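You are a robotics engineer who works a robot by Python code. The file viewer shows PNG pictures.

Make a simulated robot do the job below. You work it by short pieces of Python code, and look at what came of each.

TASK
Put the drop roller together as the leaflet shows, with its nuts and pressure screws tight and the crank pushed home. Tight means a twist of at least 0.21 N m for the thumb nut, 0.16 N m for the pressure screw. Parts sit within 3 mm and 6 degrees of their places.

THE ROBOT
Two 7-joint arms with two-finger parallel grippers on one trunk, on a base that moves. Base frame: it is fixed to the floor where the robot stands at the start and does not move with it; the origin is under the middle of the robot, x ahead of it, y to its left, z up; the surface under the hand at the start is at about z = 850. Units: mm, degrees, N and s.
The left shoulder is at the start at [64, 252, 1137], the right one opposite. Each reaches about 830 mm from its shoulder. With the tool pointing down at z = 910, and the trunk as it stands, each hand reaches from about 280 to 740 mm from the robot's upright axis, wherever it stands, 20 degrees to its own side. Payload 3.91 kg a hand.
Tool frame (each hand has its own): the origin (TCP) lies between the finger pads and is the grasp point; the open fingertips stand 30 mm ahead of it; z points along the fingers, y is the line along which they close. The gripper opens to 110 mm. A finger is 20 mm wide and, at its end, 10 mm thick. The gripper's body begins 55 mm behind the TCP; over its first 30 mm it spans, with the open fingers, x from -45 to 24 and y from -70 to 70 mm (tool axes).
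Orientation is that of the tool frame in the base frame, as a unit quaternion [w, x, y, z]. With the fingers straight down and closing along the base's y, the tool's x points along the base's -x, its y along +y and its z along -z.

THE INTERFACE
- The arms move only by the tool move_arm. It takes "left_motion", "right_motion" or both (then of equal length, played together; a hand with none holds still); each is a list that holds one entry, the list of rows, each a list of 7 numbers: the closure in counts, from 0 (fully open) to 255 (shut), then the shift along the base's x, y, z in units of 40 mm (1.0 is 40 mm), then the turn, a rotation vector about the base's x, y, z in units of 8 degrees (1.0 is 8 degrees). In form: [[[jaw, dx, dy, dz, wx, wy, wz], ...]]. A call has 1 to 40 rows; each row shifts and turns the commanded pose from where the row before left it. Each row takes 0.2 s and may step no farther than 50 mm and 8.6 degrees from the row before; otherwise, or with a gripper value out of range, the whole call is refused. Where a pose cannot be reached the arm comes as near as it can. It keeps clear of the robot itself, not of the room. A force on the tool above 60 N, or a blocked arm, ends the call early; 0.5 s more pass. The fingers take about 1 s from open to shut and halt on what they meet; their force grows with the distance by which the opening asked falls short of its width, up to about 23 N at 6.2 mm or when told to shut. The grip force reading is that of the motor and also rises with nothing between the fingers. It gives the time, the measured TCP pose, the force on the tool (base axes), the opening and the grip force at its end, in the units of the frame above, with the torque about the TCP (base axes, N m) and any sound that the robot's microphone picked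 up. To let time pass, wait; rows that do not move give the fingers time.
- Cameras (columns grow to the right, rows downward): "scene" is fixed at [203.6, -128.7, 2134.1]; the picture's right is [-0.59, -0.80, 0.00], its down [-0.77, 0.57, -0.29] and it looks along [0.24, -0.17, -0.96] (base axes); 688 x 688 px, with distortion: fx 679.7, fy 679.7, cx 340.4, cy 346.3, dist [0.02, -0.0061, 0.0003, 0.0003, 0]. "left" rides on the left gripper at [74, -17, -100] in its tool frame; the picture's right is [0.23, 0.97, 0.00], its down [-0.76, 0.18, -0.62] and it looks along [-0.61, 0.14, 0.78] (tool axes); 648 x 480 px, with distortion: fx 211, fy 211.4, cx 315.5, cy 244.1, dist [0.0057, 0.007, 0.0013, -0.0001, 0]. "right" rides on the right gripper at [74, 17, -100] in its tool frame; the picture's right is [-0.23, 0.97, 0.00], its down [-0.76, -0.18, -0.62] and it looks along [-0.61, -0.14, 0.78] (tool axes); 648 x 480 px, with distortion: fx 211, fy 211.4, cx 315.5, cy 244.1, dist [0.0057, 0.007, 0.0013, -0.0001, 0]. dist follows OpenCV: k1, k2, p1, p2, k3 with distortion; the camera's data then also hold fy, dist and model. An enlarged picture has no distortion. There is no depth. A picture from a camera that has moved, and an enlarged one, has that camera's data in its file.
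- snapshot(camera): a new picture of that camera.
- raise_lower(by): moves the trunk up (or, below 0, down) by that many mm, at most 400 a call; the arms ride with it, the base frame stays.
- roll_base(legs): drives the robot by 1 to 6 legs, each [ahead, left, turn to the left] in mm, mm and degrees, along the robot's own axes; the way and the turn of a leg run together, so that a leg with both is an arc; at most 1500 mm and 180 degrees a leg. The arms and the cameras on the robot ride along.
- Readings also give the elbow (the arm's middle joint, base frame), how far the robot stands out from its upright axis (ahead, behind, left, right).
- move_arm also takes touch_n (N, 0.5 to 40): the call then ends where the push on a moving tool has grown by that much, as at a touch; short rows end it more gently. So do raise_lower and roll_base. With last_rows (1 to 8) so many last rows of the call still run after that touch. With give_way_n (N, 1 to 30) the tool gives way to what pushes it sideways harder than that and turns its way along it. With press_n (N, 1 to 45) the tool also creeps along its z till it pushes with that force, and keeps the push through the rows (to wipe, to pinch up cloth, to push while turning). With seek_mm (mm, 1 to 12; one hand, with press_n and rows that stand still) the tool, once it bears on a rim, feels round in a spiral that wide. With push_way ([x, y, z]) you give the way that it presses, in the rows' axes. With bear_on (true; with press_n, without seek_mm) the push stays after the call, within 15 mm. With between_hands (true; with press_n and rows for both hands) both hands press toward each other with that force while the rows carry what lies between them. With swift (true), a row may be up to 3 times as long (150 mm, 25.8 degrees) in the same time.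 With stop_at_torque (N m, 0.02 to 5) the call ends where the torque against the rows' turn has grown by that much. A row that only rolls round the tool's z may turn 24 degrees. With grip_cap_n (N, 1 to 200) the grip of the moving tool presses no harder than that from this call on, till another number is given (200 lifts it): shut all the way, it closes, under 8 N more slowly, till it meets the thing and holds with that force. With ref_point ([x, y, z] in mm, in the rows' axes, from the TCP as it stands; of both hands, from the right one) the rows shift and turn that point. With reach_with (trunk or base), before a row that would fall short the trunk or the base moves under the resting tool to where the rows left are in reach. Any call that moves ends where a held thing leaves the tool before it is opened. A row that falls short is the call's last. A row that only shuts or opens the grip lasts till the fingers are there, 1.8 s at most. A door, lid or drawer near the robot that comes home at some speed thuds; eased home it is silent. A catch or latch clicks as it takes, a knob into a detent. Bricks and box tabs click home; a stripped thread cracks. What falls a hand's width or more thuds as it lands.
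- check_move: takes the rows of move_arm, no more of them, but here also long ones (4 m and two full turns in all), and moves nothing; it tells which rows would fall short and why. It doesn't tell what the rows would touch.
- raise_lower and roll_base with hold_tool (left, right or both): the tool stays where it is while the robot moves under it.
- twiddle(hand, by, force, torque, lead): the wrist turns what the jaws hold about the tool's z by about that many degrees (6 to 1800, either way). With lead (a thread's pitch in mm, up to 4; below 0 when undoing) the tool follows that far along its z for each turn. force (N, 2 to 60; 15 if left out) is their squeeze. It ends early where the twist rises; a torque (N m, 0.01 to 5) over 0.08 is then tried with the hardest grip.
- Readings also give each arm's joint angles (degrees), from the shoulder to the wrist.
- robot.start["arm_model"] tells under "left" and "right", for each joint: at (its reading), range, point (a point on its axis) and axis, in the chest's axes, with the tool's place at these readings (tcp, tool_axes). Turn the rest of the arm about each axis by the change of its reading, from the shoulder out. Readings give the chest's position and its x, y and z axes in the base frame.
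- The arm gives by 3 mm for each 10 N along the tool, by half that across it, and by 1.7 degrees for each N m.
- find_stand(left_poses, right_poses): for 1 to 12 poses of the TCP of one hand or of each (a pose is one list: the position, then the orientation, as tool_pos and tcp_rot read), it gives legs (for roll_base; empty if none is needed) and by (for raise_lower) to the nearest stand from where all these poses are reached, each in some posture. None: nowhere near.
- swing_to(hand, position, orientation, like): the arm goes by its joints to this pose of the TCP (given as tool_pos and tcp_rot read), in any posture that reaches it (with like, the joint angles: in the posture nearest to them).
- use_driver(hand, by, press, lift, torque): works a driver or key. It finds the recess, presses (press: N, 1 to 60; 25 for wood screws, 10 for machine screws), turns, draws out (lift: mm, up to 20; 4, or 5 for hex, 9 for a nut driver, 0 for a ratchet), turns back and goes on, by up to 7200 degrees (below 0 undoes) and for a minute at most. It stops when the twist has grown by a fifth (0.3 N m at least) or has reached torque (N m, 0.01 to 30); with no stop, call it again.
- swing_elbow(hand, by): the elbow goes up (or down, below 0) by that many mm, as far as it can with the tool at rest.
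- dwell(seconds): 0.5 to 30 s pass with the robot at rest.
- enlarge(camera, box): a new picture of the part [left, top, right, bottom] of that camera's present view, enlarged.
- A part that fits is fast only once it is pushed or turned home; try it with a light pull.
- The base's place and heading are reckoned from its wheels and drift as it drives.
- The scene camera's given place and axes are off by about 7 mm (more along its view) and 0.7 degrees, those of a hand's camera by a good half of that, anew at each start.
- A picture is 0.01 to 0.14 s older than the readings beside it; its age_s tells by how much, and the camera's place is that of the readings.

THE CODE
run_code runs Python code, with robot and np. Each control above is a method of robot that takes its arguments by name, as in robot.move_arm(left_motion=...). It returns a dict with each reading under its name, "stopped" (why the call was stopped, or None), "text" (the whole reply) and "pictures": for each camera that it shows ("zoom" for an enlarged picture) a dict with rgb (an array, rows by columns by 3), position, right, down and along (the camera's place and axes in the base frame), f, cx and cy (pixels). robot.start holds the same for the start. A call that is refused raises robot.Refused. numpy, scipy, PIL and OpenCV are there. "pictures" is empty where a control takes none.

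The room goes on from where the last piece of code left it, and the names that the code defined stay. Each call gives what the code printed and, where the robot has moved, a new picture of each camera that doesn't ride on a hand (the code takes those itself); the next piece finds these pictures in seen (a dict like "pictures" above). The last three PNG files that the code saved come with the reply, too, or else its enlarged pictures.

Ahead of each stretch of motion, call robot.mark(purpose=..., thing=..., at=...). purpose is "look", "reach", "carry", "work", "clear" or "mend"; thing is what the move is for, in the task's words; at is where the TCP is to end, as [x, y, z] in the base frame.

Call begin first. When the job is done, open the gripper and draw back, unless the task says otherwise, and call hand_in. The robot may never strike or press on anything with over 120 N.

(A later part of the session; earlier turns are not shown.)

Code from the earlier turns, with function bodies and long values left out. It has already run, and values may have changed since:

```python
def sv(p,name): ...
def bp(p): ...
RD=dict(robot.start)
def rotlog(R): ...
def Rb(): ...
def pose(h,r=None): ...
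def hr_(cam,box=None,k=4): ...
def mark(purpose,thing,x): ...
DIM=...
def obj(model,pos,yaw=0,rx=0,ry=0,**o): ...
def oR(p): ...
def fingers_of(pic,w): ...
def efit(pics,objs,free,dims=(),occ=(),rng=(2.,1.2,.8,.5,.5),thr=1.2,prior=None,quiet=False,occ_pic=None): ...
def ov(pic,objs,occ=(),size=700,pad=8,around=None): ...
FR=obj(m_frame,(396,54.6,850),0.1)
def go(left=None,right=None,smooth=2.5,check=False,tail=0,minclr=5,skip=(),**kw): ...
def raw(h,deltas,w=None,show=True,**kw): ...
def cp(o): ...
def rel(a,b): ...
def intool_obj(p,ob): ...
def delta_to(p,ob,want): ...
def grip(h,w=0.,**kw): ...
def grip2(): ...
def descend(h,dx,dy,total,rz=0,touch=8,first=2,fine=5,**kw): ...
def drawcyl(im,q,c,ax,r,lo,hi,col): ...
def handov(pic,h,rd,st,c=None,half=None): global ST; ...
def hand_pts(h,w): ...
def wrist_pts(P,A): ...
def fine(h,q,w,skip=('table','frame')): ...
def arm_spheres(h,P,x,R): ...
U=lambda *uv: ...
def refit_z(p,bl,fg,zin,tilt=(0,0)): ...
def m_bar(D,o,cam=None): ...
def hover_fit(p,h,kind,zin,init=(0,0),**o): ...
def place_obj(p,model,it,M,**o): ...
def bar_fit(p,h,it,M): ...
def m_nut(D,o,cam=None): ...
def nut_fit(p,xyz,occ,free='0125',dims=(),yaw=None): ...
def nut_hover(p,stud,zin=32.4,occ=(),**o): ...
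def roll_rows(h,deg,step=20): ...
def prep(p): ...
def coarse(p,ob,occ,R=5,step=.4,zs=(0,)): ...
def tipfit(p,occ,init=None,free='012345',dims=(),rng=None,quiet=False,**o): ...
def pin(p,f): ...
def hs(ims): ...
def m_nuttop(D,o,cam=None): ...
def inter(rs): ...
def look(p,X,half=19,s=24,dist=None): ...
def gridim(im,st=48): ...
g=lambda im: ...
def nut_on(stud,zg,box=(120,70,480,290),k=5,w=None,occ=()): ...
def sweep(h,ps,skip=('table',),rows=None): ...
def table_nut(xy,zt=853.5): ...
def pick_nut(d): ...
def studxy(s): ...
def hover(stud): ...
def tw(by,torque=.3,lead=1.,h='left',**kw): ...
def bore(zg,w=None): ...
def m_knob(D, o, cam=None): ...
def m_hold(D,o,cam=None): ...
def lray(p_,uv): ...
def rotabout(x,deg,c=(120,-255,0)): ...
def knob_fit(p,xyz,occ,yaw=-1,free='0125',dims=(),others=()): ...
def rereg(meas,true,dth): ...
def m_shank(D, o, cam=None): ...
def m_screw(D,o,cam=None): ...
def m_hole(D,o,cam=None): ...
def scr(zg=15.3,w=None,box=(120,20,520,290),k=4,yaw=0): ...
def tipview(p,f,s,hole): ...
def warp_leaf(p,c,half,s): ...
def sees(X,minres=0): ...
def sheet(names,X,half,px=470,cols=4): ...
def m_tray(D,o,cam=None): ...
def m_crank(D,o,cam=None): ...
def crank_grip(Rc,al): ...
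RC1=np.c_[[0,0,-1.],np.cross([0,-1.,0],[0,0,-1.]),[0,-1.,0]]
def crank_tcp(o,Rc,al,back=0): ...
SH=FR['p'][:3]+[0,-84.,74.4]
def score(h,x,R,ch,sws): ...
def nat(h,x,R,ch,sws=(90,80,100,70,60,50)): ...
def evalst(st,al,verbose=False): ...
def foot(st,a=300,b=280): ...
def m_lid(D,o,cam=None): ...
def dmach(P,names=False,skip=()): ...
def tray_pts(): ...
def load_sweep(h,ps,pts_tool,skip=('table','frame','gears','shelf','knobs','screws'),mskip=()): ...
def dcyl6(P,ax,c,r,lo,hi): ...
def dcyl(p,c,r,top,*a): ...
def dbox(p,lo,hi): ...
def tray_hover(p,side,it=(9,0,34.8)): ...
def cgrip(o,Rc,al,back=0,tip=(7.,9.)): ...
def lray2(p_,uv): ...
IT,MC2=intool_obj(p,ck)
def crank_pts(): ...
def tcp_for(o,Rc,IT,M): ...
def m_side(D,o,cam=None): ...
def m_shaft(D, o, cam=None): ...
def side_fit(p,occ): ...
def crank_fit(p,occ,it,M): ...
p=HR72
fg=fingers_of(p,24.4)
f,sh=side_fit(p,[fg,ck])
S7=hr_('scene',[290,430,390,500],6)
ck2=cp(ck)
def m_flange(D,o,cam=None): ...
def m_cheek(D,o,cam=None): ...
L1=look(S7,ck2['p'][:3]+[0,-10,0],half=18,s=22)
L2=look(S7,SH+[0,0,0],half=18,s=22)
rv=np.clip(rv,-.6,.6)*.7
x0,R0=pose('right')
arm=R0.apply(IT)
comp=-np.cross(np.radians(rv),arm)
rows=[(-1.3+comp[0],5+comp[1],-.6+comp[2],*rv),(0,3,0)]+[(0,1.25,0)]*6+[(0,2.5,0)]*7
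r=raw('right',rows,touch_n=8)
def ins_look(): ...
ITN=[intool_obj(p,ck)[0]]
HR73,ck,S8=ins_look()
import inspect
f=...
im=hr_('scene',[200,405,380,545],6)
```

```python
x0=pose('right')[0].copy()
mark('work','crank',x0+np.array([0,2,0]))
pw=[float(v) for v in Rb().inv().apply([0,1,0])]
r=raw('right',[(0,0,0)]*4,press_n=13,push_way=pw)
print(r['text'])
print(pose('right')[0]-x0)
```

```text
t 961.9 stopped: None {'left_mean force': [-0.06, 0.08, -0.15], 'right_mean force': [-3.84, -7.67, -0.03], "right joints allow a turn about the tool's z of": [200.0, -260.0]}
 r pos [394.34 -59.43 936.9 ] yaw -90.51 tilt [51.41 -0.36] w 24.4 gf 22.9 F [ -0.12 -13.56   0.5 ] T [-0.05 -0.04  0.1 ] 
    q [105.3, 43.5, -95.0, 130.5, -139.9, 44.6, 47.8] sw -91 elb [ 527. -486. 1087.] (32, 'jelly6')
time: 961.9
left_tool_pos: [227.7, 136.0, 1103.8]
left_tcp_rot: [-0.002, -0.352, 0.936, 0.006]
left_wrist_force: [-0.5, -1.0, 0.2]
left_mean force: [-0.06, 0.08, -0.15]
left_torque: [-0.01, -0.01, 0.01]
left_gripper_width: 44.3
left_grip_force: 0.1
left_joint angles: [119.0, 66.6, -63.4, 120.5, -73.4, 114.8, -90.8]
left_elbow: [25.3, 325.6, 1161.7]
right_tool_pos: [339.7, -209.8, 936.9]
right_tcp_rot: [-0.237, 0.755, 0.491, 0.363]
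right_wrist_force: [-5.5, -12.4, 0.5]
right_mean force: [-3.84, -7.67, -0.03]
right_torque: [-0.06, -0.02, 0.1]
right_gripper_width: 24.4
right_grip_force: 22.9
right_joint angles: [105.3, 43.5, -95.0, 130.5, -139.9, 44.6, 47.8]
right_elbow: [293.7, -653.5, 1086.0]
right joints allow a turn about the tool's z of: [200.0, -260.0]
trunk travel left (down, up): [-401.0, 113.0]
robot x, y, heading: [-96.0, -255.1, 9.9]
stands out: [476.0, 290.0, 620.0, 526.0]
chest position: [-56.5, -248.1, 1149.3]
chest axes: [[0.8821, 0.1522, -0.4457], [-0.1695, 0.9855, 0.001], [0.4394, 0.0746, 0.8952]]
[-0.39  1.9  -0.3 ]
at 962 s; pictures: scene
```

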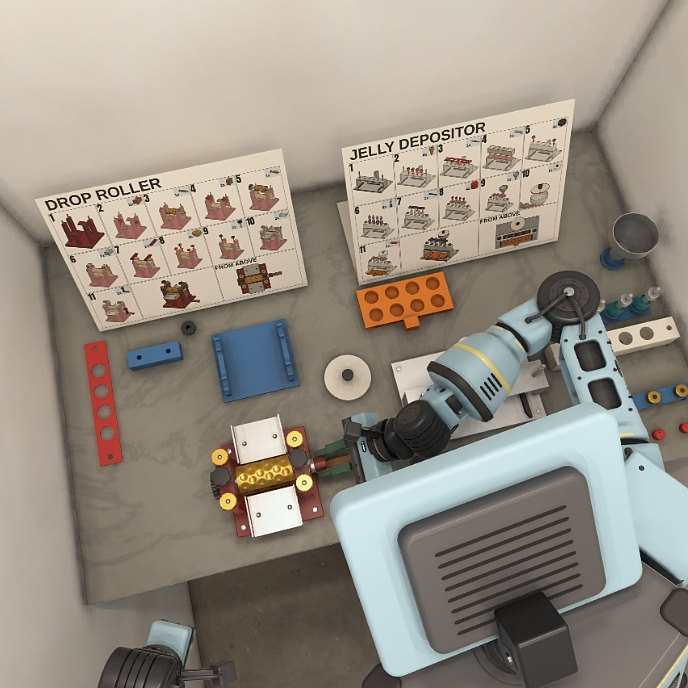

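```python
x1=pose('right')[0].copy()
mark('work','crank',x1+np.array([0,-3.4,0]))
r=raw('right',[(0,-1.4,0),(0,-1.2,0),(0,-0.8,0),(0,0,0),(0,0,0),(0,0,0)])
print(pose('right')[0]-x1, Rb().apply(r['right_mean force']))
print([l for l in r['text'].split('\n') if 'sound' in l or 'heard' in l])
im=hr_('scene',[280,420,380,520],6)
```

```text
t 963.2 stopped: None {'left_mean force': [0.32, -0.13, -0.01], 'right_mean force': [-1.88, -4.09, -0.29], "right joints allow a turn about the tool's z of": [200.0, -260.0]}
 r pos [394.34 -59.43 936.9 ] yaw -90.40 tilt [51.38 -0.32] w 24.4 gf 23.3 F [ 0.19 -4.71 -1.  ] T [-0.04 -0.03  0.04] 
    q [105.2, 43.7, -94.9, 130.7, -139.9, 44.6, 47.7] sw -91 elb [ 527. -488. 1086.] (33, 'jelly6')
[0. 0. 0.] [-0.1  -4.5  -0.29]
[]
at 963 s; pictures: scene, 1198_zoom.png
```

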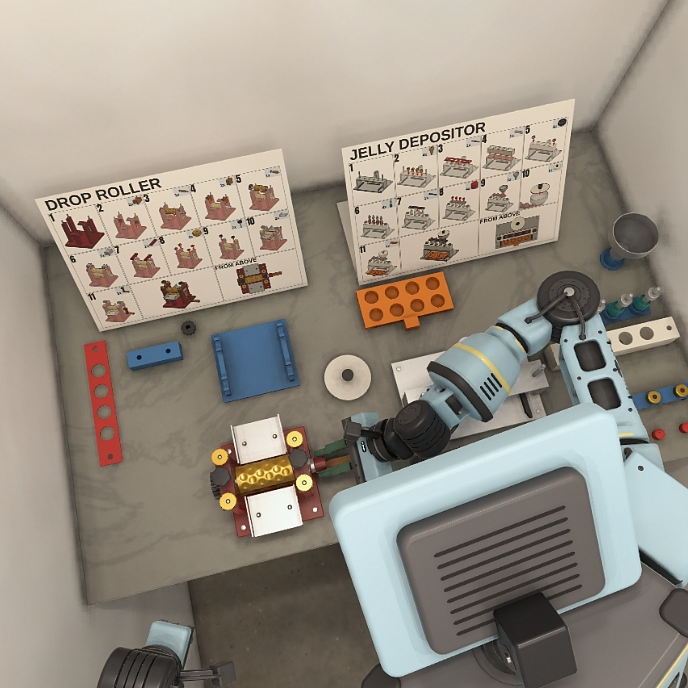

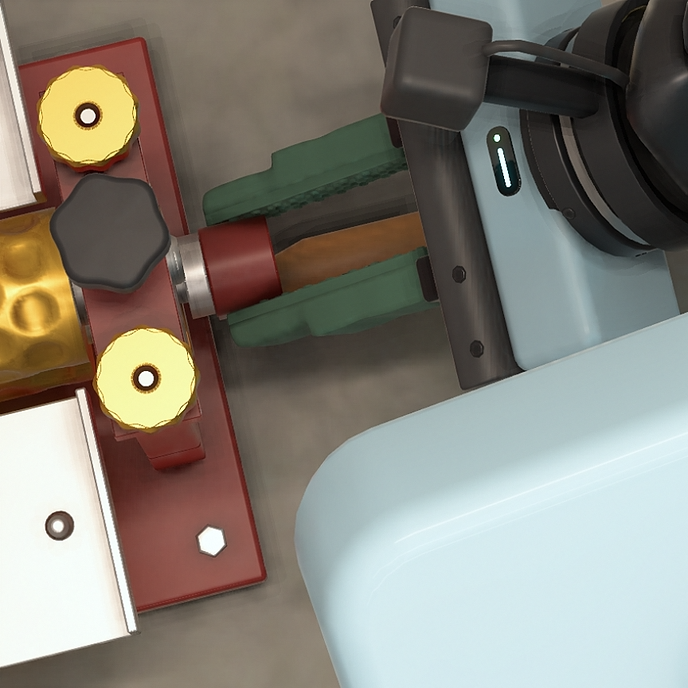

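```python
x2=pose('right')[0].copy()
r=raw('right',[(0,-1.4,0),(0,-1.2,0),(0,-0.8,0),(0,0,0),(0,0,0),(0,0,0)])
print(pose('right')[0]-x2, Rb().apply(r['right_mean force']))
im=hr_('scene',[280,420,380,520],6)
```

```text
t 964.5 stopped: None {'left_mean force': [0.18, 0.06, -0.01], 'right_mean force': [1.65, 2.0, 0.28], "right joints allow a turn about the tool's z of": [200.0, -260.0]}
 r pos [394.25 -59.47 936.9 ] yaw -90.33 tilt [51.51 -0.35] w 24.4 gf 22.7 F [1.05 2.85 0.2 ] T [-0.08 -0.02  0.06] 
    q [105.0, 43.8, -94.8, 130.8, -140.2, 44.7, 47.8] sw -91 elb [ 526. -485. 1086.] (31, 'jelly6')
[-0.09 -0.04  0.  ] [0.72 2.49 0.28]
at 965 s; pictures: scene, 1202_zoom.png
```

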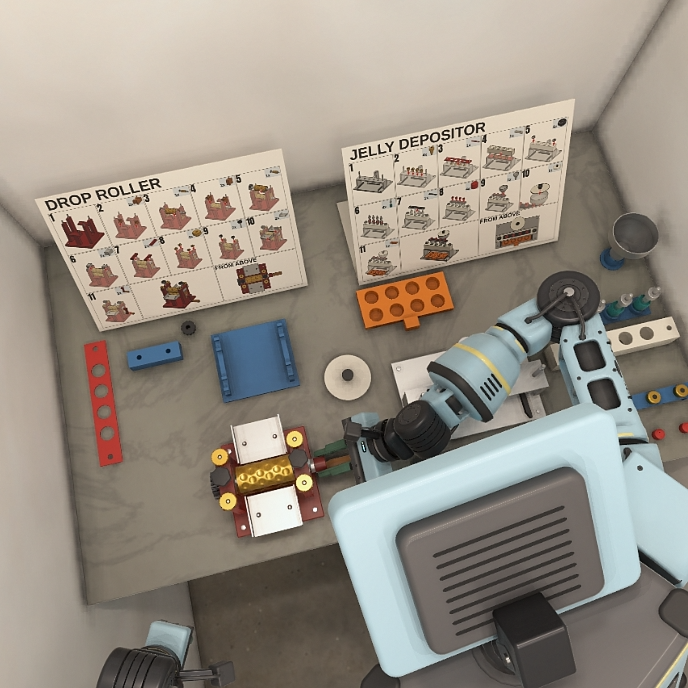

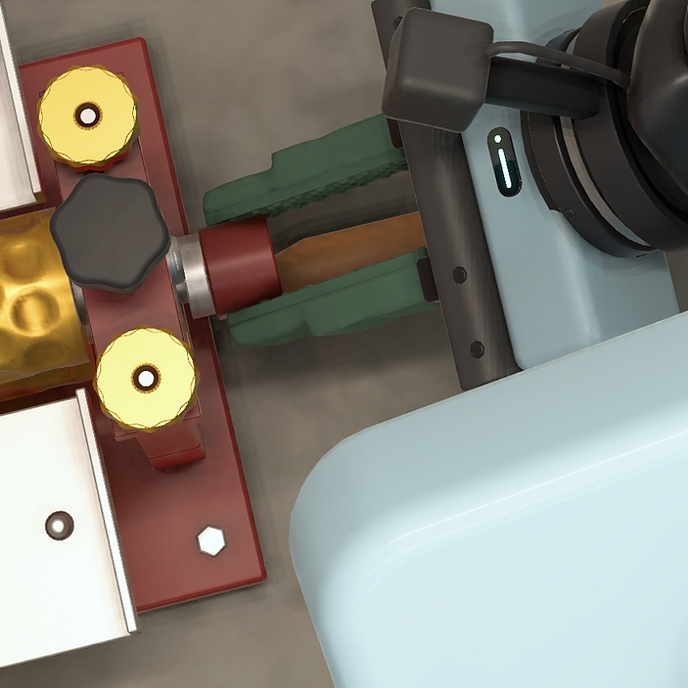

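```python
x3=pose('right')[0].copy()
r=raw('right',[(0,-1.2,0),(0,0,0),(0,0,0),(0,0,0)])
print(pose('right')[0]-x3, Rb().apply(r['right_mean force']))
im=hr_('scene',[280,420,380,520],6)
```

```text
t 965.4 stopped: None {'left_mean force': [-0.11, 0.38, 0.2], 'right_mean force': [1.77, 4.17, -1.75], "right joints allow a turn about the tool's z of": [200.0, -260.0]}
 r pos [394.15 -61.26 936.  ] yaw -90.33 tilt [51.57 -0.25] w 24.4 gf 23.4 F [-0.04  4.88 -1.5 ] T [-0.04  0.01  0.04] 
    q [104.9, 44.1, -94.8, 131.1, -140.2, 44.6, 47.7] sw -91 elb [ 526. -487. 1086.] (32, 'jelly6')
[-0.1  -1.79 -0.9 ] [-0.03  4.53 -1.75]
at 965 s; pictures: scene, 1206_zoom.png
```

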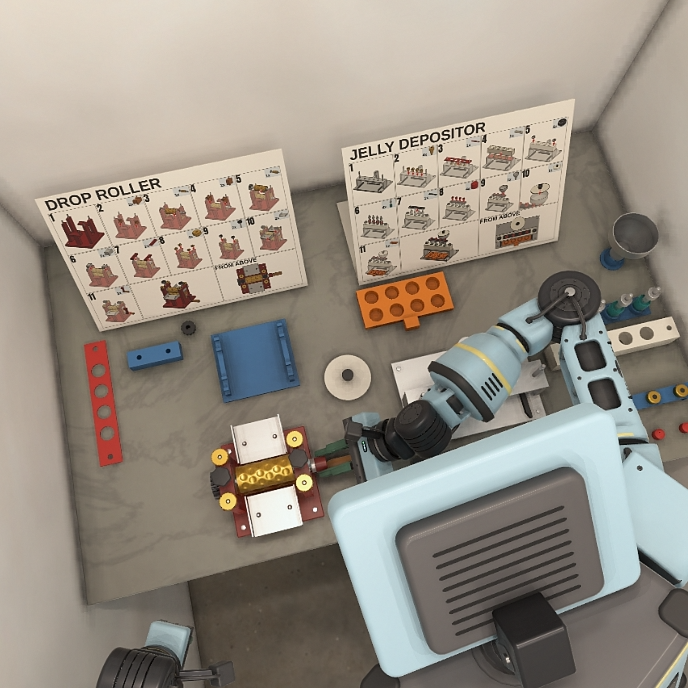

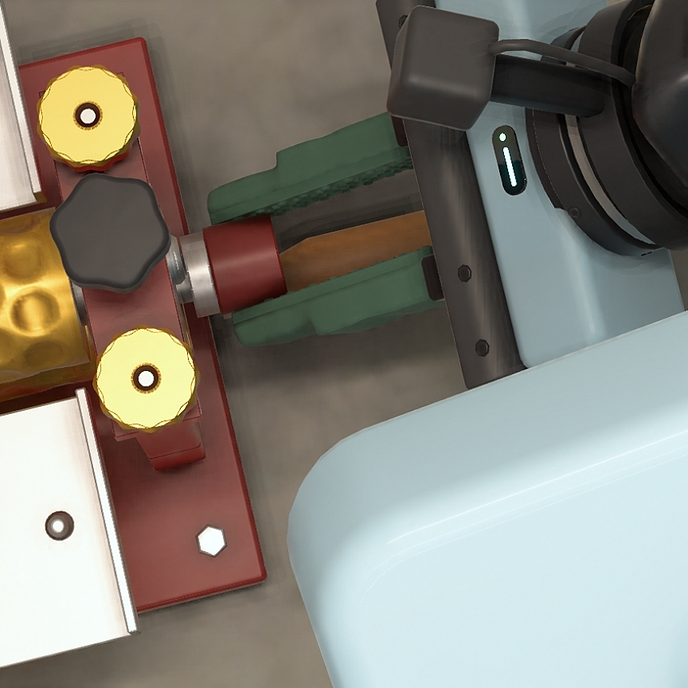

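```python
x,R=pose('right'); tz=R.apply([0,0,1]); print(x,tz)
p1=x+np.array([0,1.5,0])-tz*16
p2=p1+np.array([0,-14,40])
p3=np.array([392.,-105,1060])
ps=go(right=[(p1,None,44.,10),(p2,None,None,20),(p3,None,None,30)],check=True)
load_sweep('right',ps['right'],None)
```

```text
[394.15 -61.26 936.  ] [ 0.    0.78 -0.62]
 pre r: 9 rows; min clr (33, 'jelly6') row 0 ; margins [47, 67, 52, 4, 24, 66, 124] err 0.0 ; end q [123, 53, -88, 140, -114, 49, 43] sw -89
every row is in reach
0 [394, -63, 937] -90 hand (3.8, 'collar') (50.0, 'jelly')  arm (33, 'jelly6')
1 [394, -67, 942] -90 hand (12.2, 'collar') (49.4, 'jelly')  arm (39, 'jelly6')
2 [394, -73, 952] -90 hand (14.4, 'shaft') (52.4, 'jelly')  arm (50, 'jelly6')
3 [394, -80, 967] -90 hand (22.7, 'shaft') (57.8, 'jelly')  arm (62, 'jelly9')
4 [394, -86, 988] -90 hand (36.1, 'stub') (62.0, 'jelly')  arm (74, 'jelly9')
5 [393, -93, 1013] -90 hand (41.4, 'nut') (73.7, 'jelly')  arm (91, 'jelly9')
6 [393, -99, 1038] -90 hand (47.7, 'nut') (87.4, 'jelly')  arm (111, 'jelly9')
7 [392, -104, 1054] -90 hand (53.0, 'knob') (96.4, 'jelly')  arm (125, 'jelly9')
8 [392, -105, 1060] -90 hand (54.4, 'knob') (99.7, 'jelly')  arm (130, 'jelly9')
at 965 s; pictures: scene
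```

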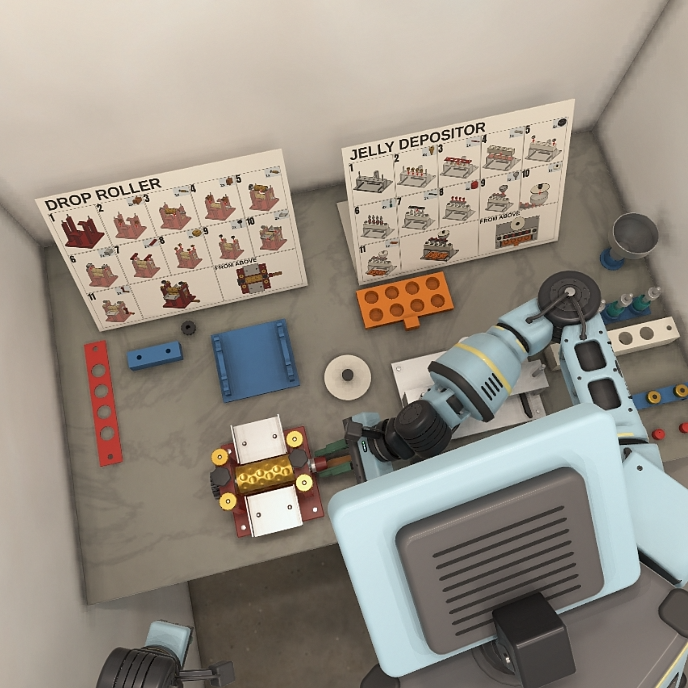

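```python
mark('work','crank',pose('right')[0]+np.array([0,1,0]))
r=raw('right',[(0,2.2,0.3),(0,0,0)])
p3=np.array([415.,-125,1085])
mark('clear','crank',p3)
r=grip('right',44.)
x,R=pose('right'); tz=R.apply([0,0,1])
p1=x-tz*16; p2=p1+np.array([0,-14,40])
wps=[(p1,None,44.,10),(p2,None,None,22),(p3,None,None,32)]
ps=go(right=wps,check=True)
load_sweep('right',ps['right'],None)
assert RD['right_gripper_width']>40
r=go(right=wps)
im=hr_('scene',[200,400,390,560],6)
```

```text
t 965.9 stopped: None {"right joints allow a turn about the tool's z of": [200.0, -260.0]}
 r pos [394.15 -61.26 936.  ] yaw -90.51 tilt [51.49 -0.43] w 24.4 gf 22.5 F [-0.16 -2.9  -1.9 ] T [-0.02  0.    0.07] 
    q [104.9, 44.0, -94.7, 131.0, -140.1, 44.7, 47.6] sw -91 elb [ 526. -487. 1085.] (32, 'jelly6')
t 966.7 stopped: None {'left_mean force': [0.3, 0.14, 0.08], 'right_mean force': [-0.23, -0.92, -0.84], "right joints allow a turn about the tool's z of": [200.0, -260.0]}
 r pos [393.96 -60.58 938.2 ] yaw -90.40 tilt [51.44 -0.22] w 44.5 gf 0.1 F [-0.06 -0.35  0.1 ] T [ 0.02  0.04 -0.02] 
    q [105.0, 43.9, -94.7, 130.9, -139.9, 44.7, 47.6] sw -91 elb [ 526. -486. 1086.] (32, 'jelly6')
 pre r: 10 rows; min clr (34, 'jelly6') row 0 ; margins [43, 67, 52, 6, 24, 67, 124] err 0.0 ; end q [127, 58, -87, 138, -103, 48, 33] sw -90
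every row is in reach
0 [394, -62, 939] -90 hand (9.3, 'collar') (51.8, 'jelly')  arm (34, 'jelly6')
1 [394, -66, 943] -90 hand (11.9, 'collar') (50.9, 'jelly')  arm (39, 'jelly6')
2 [394, -73, 952] -90 hand (14.1, 'shaft') (53.2, 'jelly')  arm (50, 'jelly6')
3 [394, -80, 967] -90 hand (22.7, 'shaft') (58.0, 'jelly')  arm (62, 'jelly9')
4 [396, -87, 988] -90 hand (37.6, 'stub') (60.4, 'jelly')  arm (72, 'jelly9')
5 [399, -97, 1013] -90 hand (45.4, 'nut') (68.5, 'jelly')  arm (87, 'jelly9')
6 [405, -107, 1040] -90 hand (55.0, 'knob') (78.6, 'jelly')  arm (107, 'jelly9')
7 [410, -117, 1064] -90 hand (63.9, 'knob') (90.1, 'jelly')  arm (127, 'jelly9')
8 [414, -123, 1079] -90 hand (71.1, 'knob') (99.8, 'jelly')  arm (141, 'jelly9')
9 [415, -125, 1085] -90 hand (74.5, 'knob') (103.8, 'jelly')  arm (146, 'jelly9')
 pre r: 10 rows; min clr (34, 'jelly6') row 0 ; margins [43, 67, 52, 6, 24, 67, 124] err 0.0 ; end q [127, 58, -87, 138, -103, 48, 33] sw -90
t 969.0 stopped: None {"right joints allow a turn about the tool's z of": [140.0, -210.0]}
 r pos [ 416.83 -125.21 1083.4 ] yaw -90.51 tilt [51.41 -0.36] w 44.5 gf 0.1 F [-0.3  -0.57  0.3 ] T [ 0.   -0.03 -0.06] 
    q [126.3, 58.3, -87.1, 138.1, -103.4, 47.5, 33.1] sw -90 elb [ 510. -567. 1177.] (145, 'jelly9')
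at 969 s; pictures: scene, 1217_zoom.png, 1218_zoom.png, 1219_zoom.png
```

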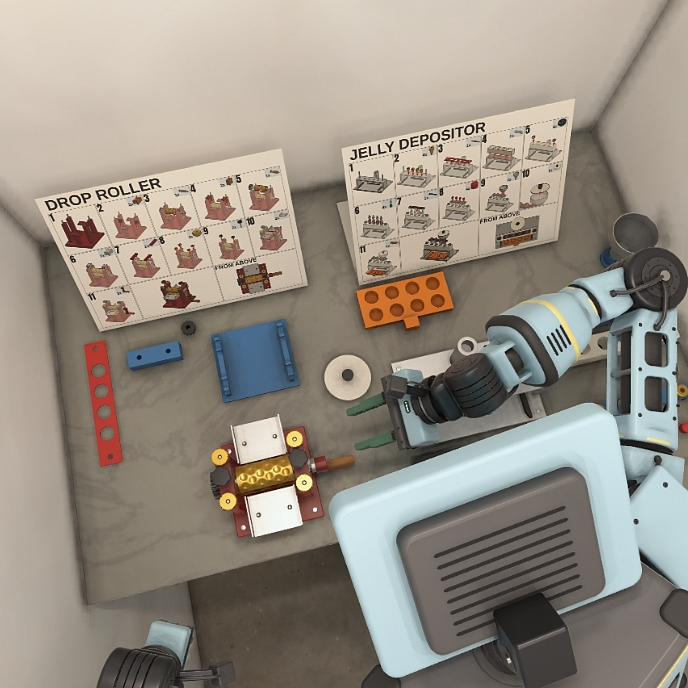

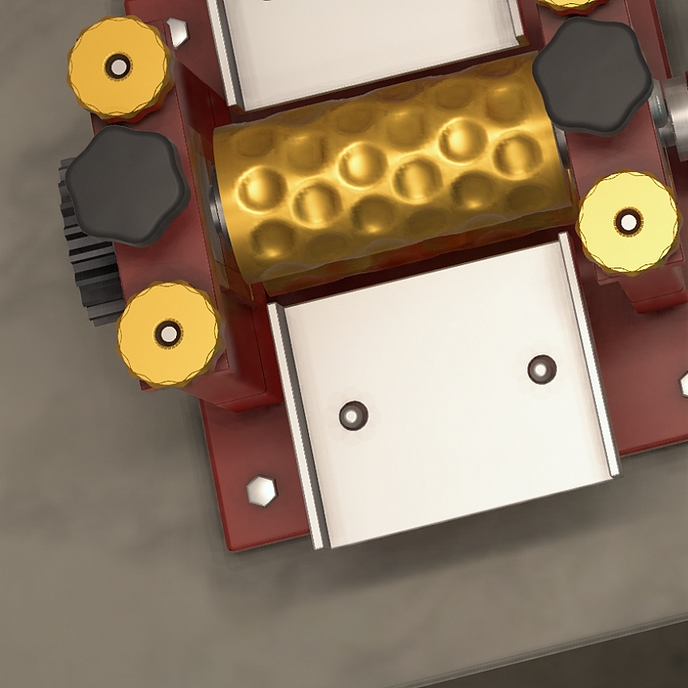

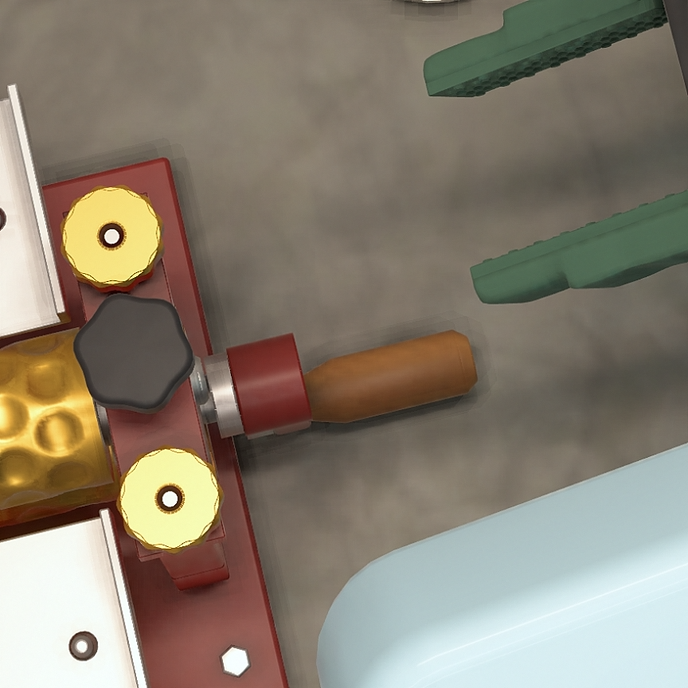

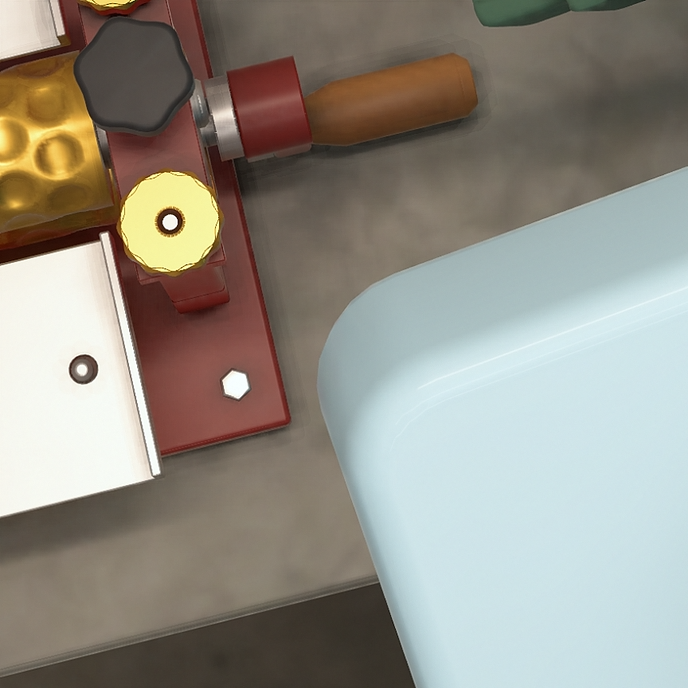

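```python
from PIL import Image
import cv2
def pic(r):
    p=r['pictures']; return list(p.values())[0]['rgb']
a=pic(robot.enlarge(camera='scene',box=[140,240,310,330]))
b=pic(robot.enlarge(camera='scene',box=[190,390,380,560]))
print(a.shape,b.shape)
H=max(a.shape[0],b.shape[0])
def pad(x): return np.pad(x,((0,H-x.shape[0]),(0,0),(0,0)))
Image.fromarray(np.hstack([pad(a),pad(b)]).astype('uint8')).save('fin1.png')
s0=robot.start['pictures']['scene']['rgb']; s1=pic(robot.snapshot(camera='scene'))
Image.fromarray(np.hstack([s0,s1]).astype('uint8')).save('fin2.png')
rr=pic(robot.snapshot(camera='right')); ll=pic(robot.snapshot(camera='left'))
Image.fromarray(np.hstack([ll,rr]).astype('uint8')).save('fin3.png')
```

```text
(688, 688, 3) (688, 688, 3)
at 969 s; pictures: fin1.png, fin2.png, fin3.png
```

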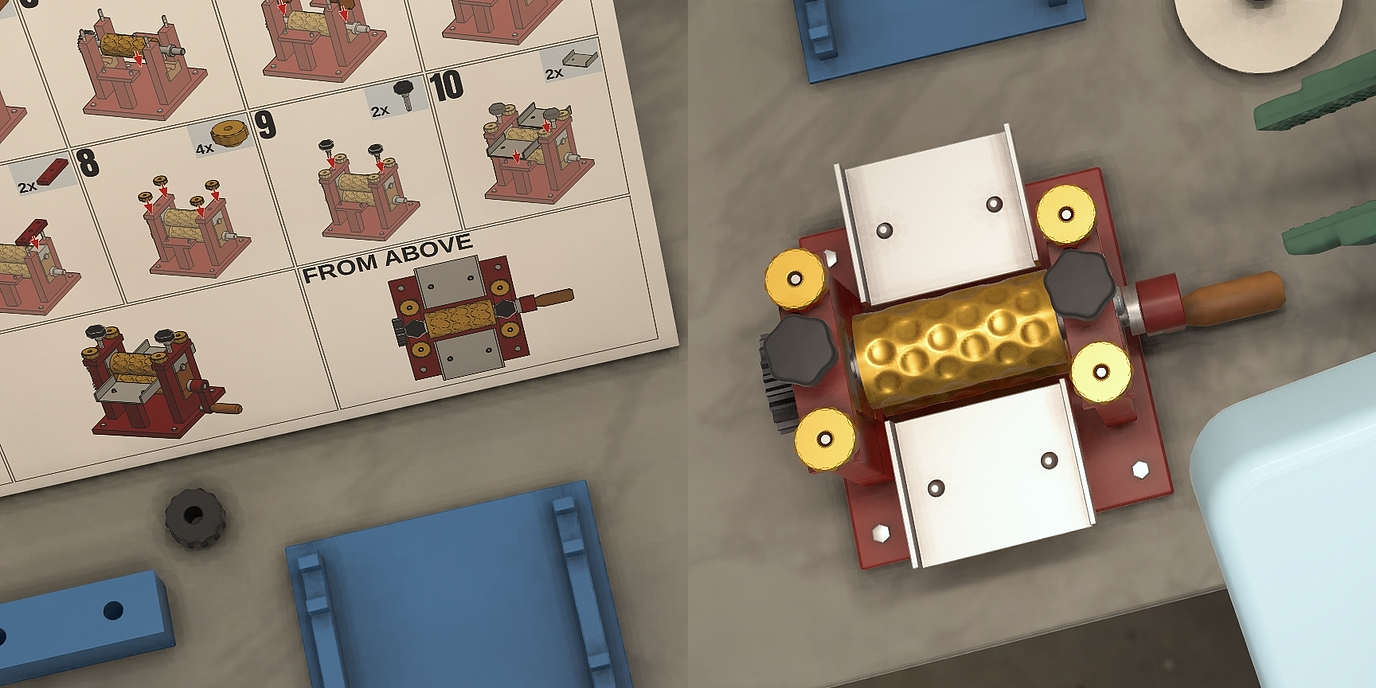

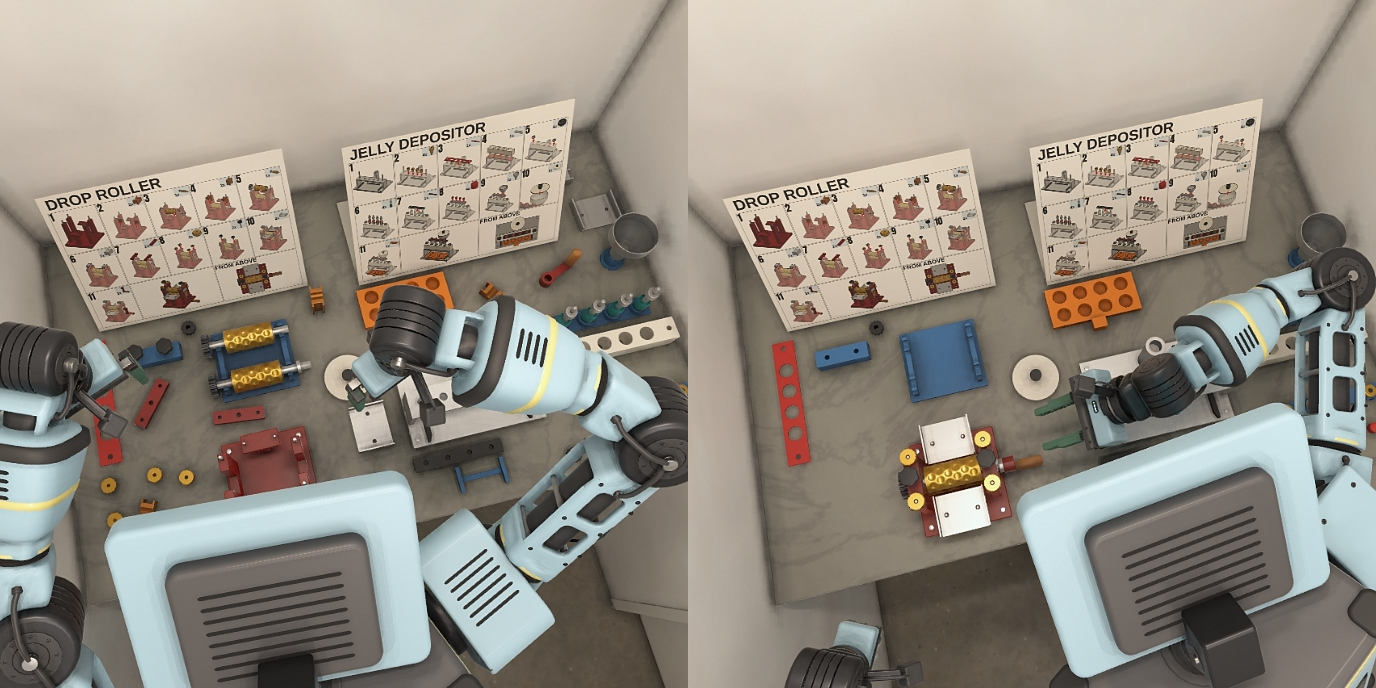

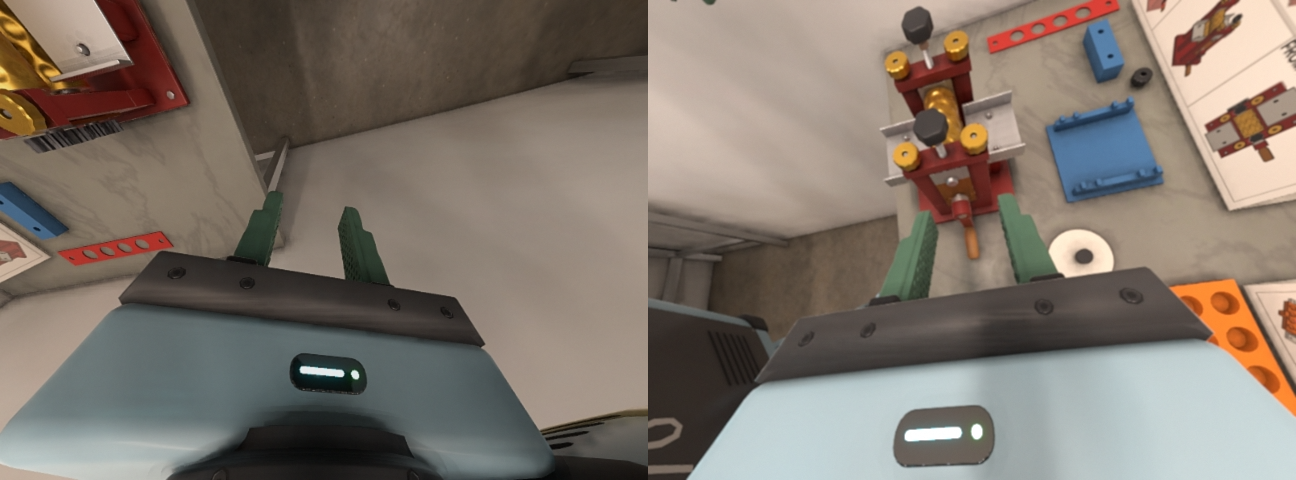

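```python
a=pic(robot.enlarge(camera='right',box=[230,0,380,150]))
b=pic(robot.enlarge(camera='right',box=[235,120,380,265]))
H=max(a.shape[0],b.shape[0])
Image.fromarray(np.hstack([pad(a),pad(b)]).astype('uint8')).save('fin4.png')
```

```text
at 969 s; pictures: fin4.png
```

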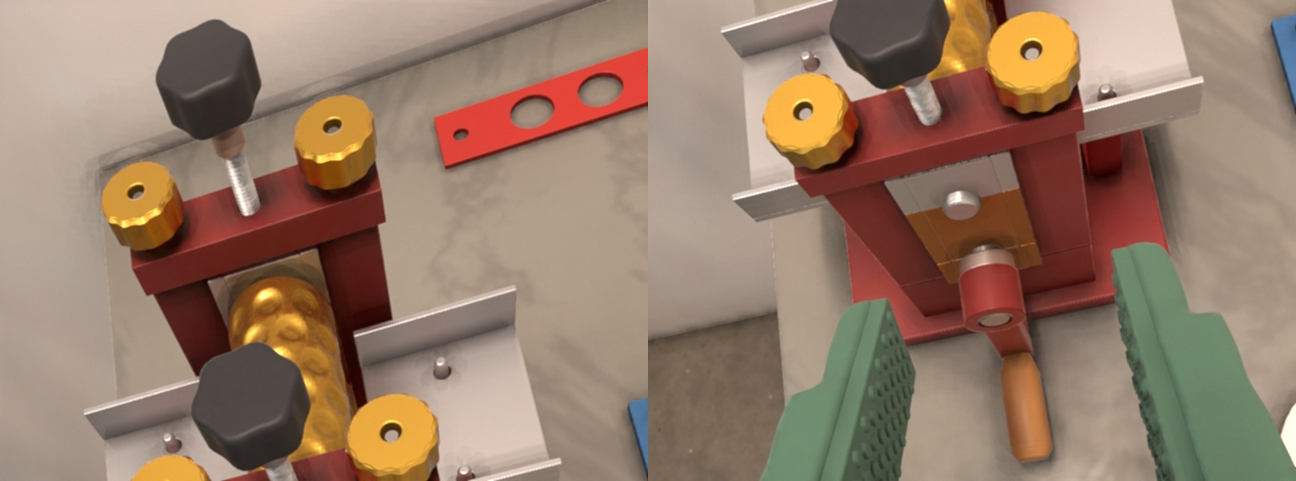

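Request:
hand_in()

```text
Handed in.
```

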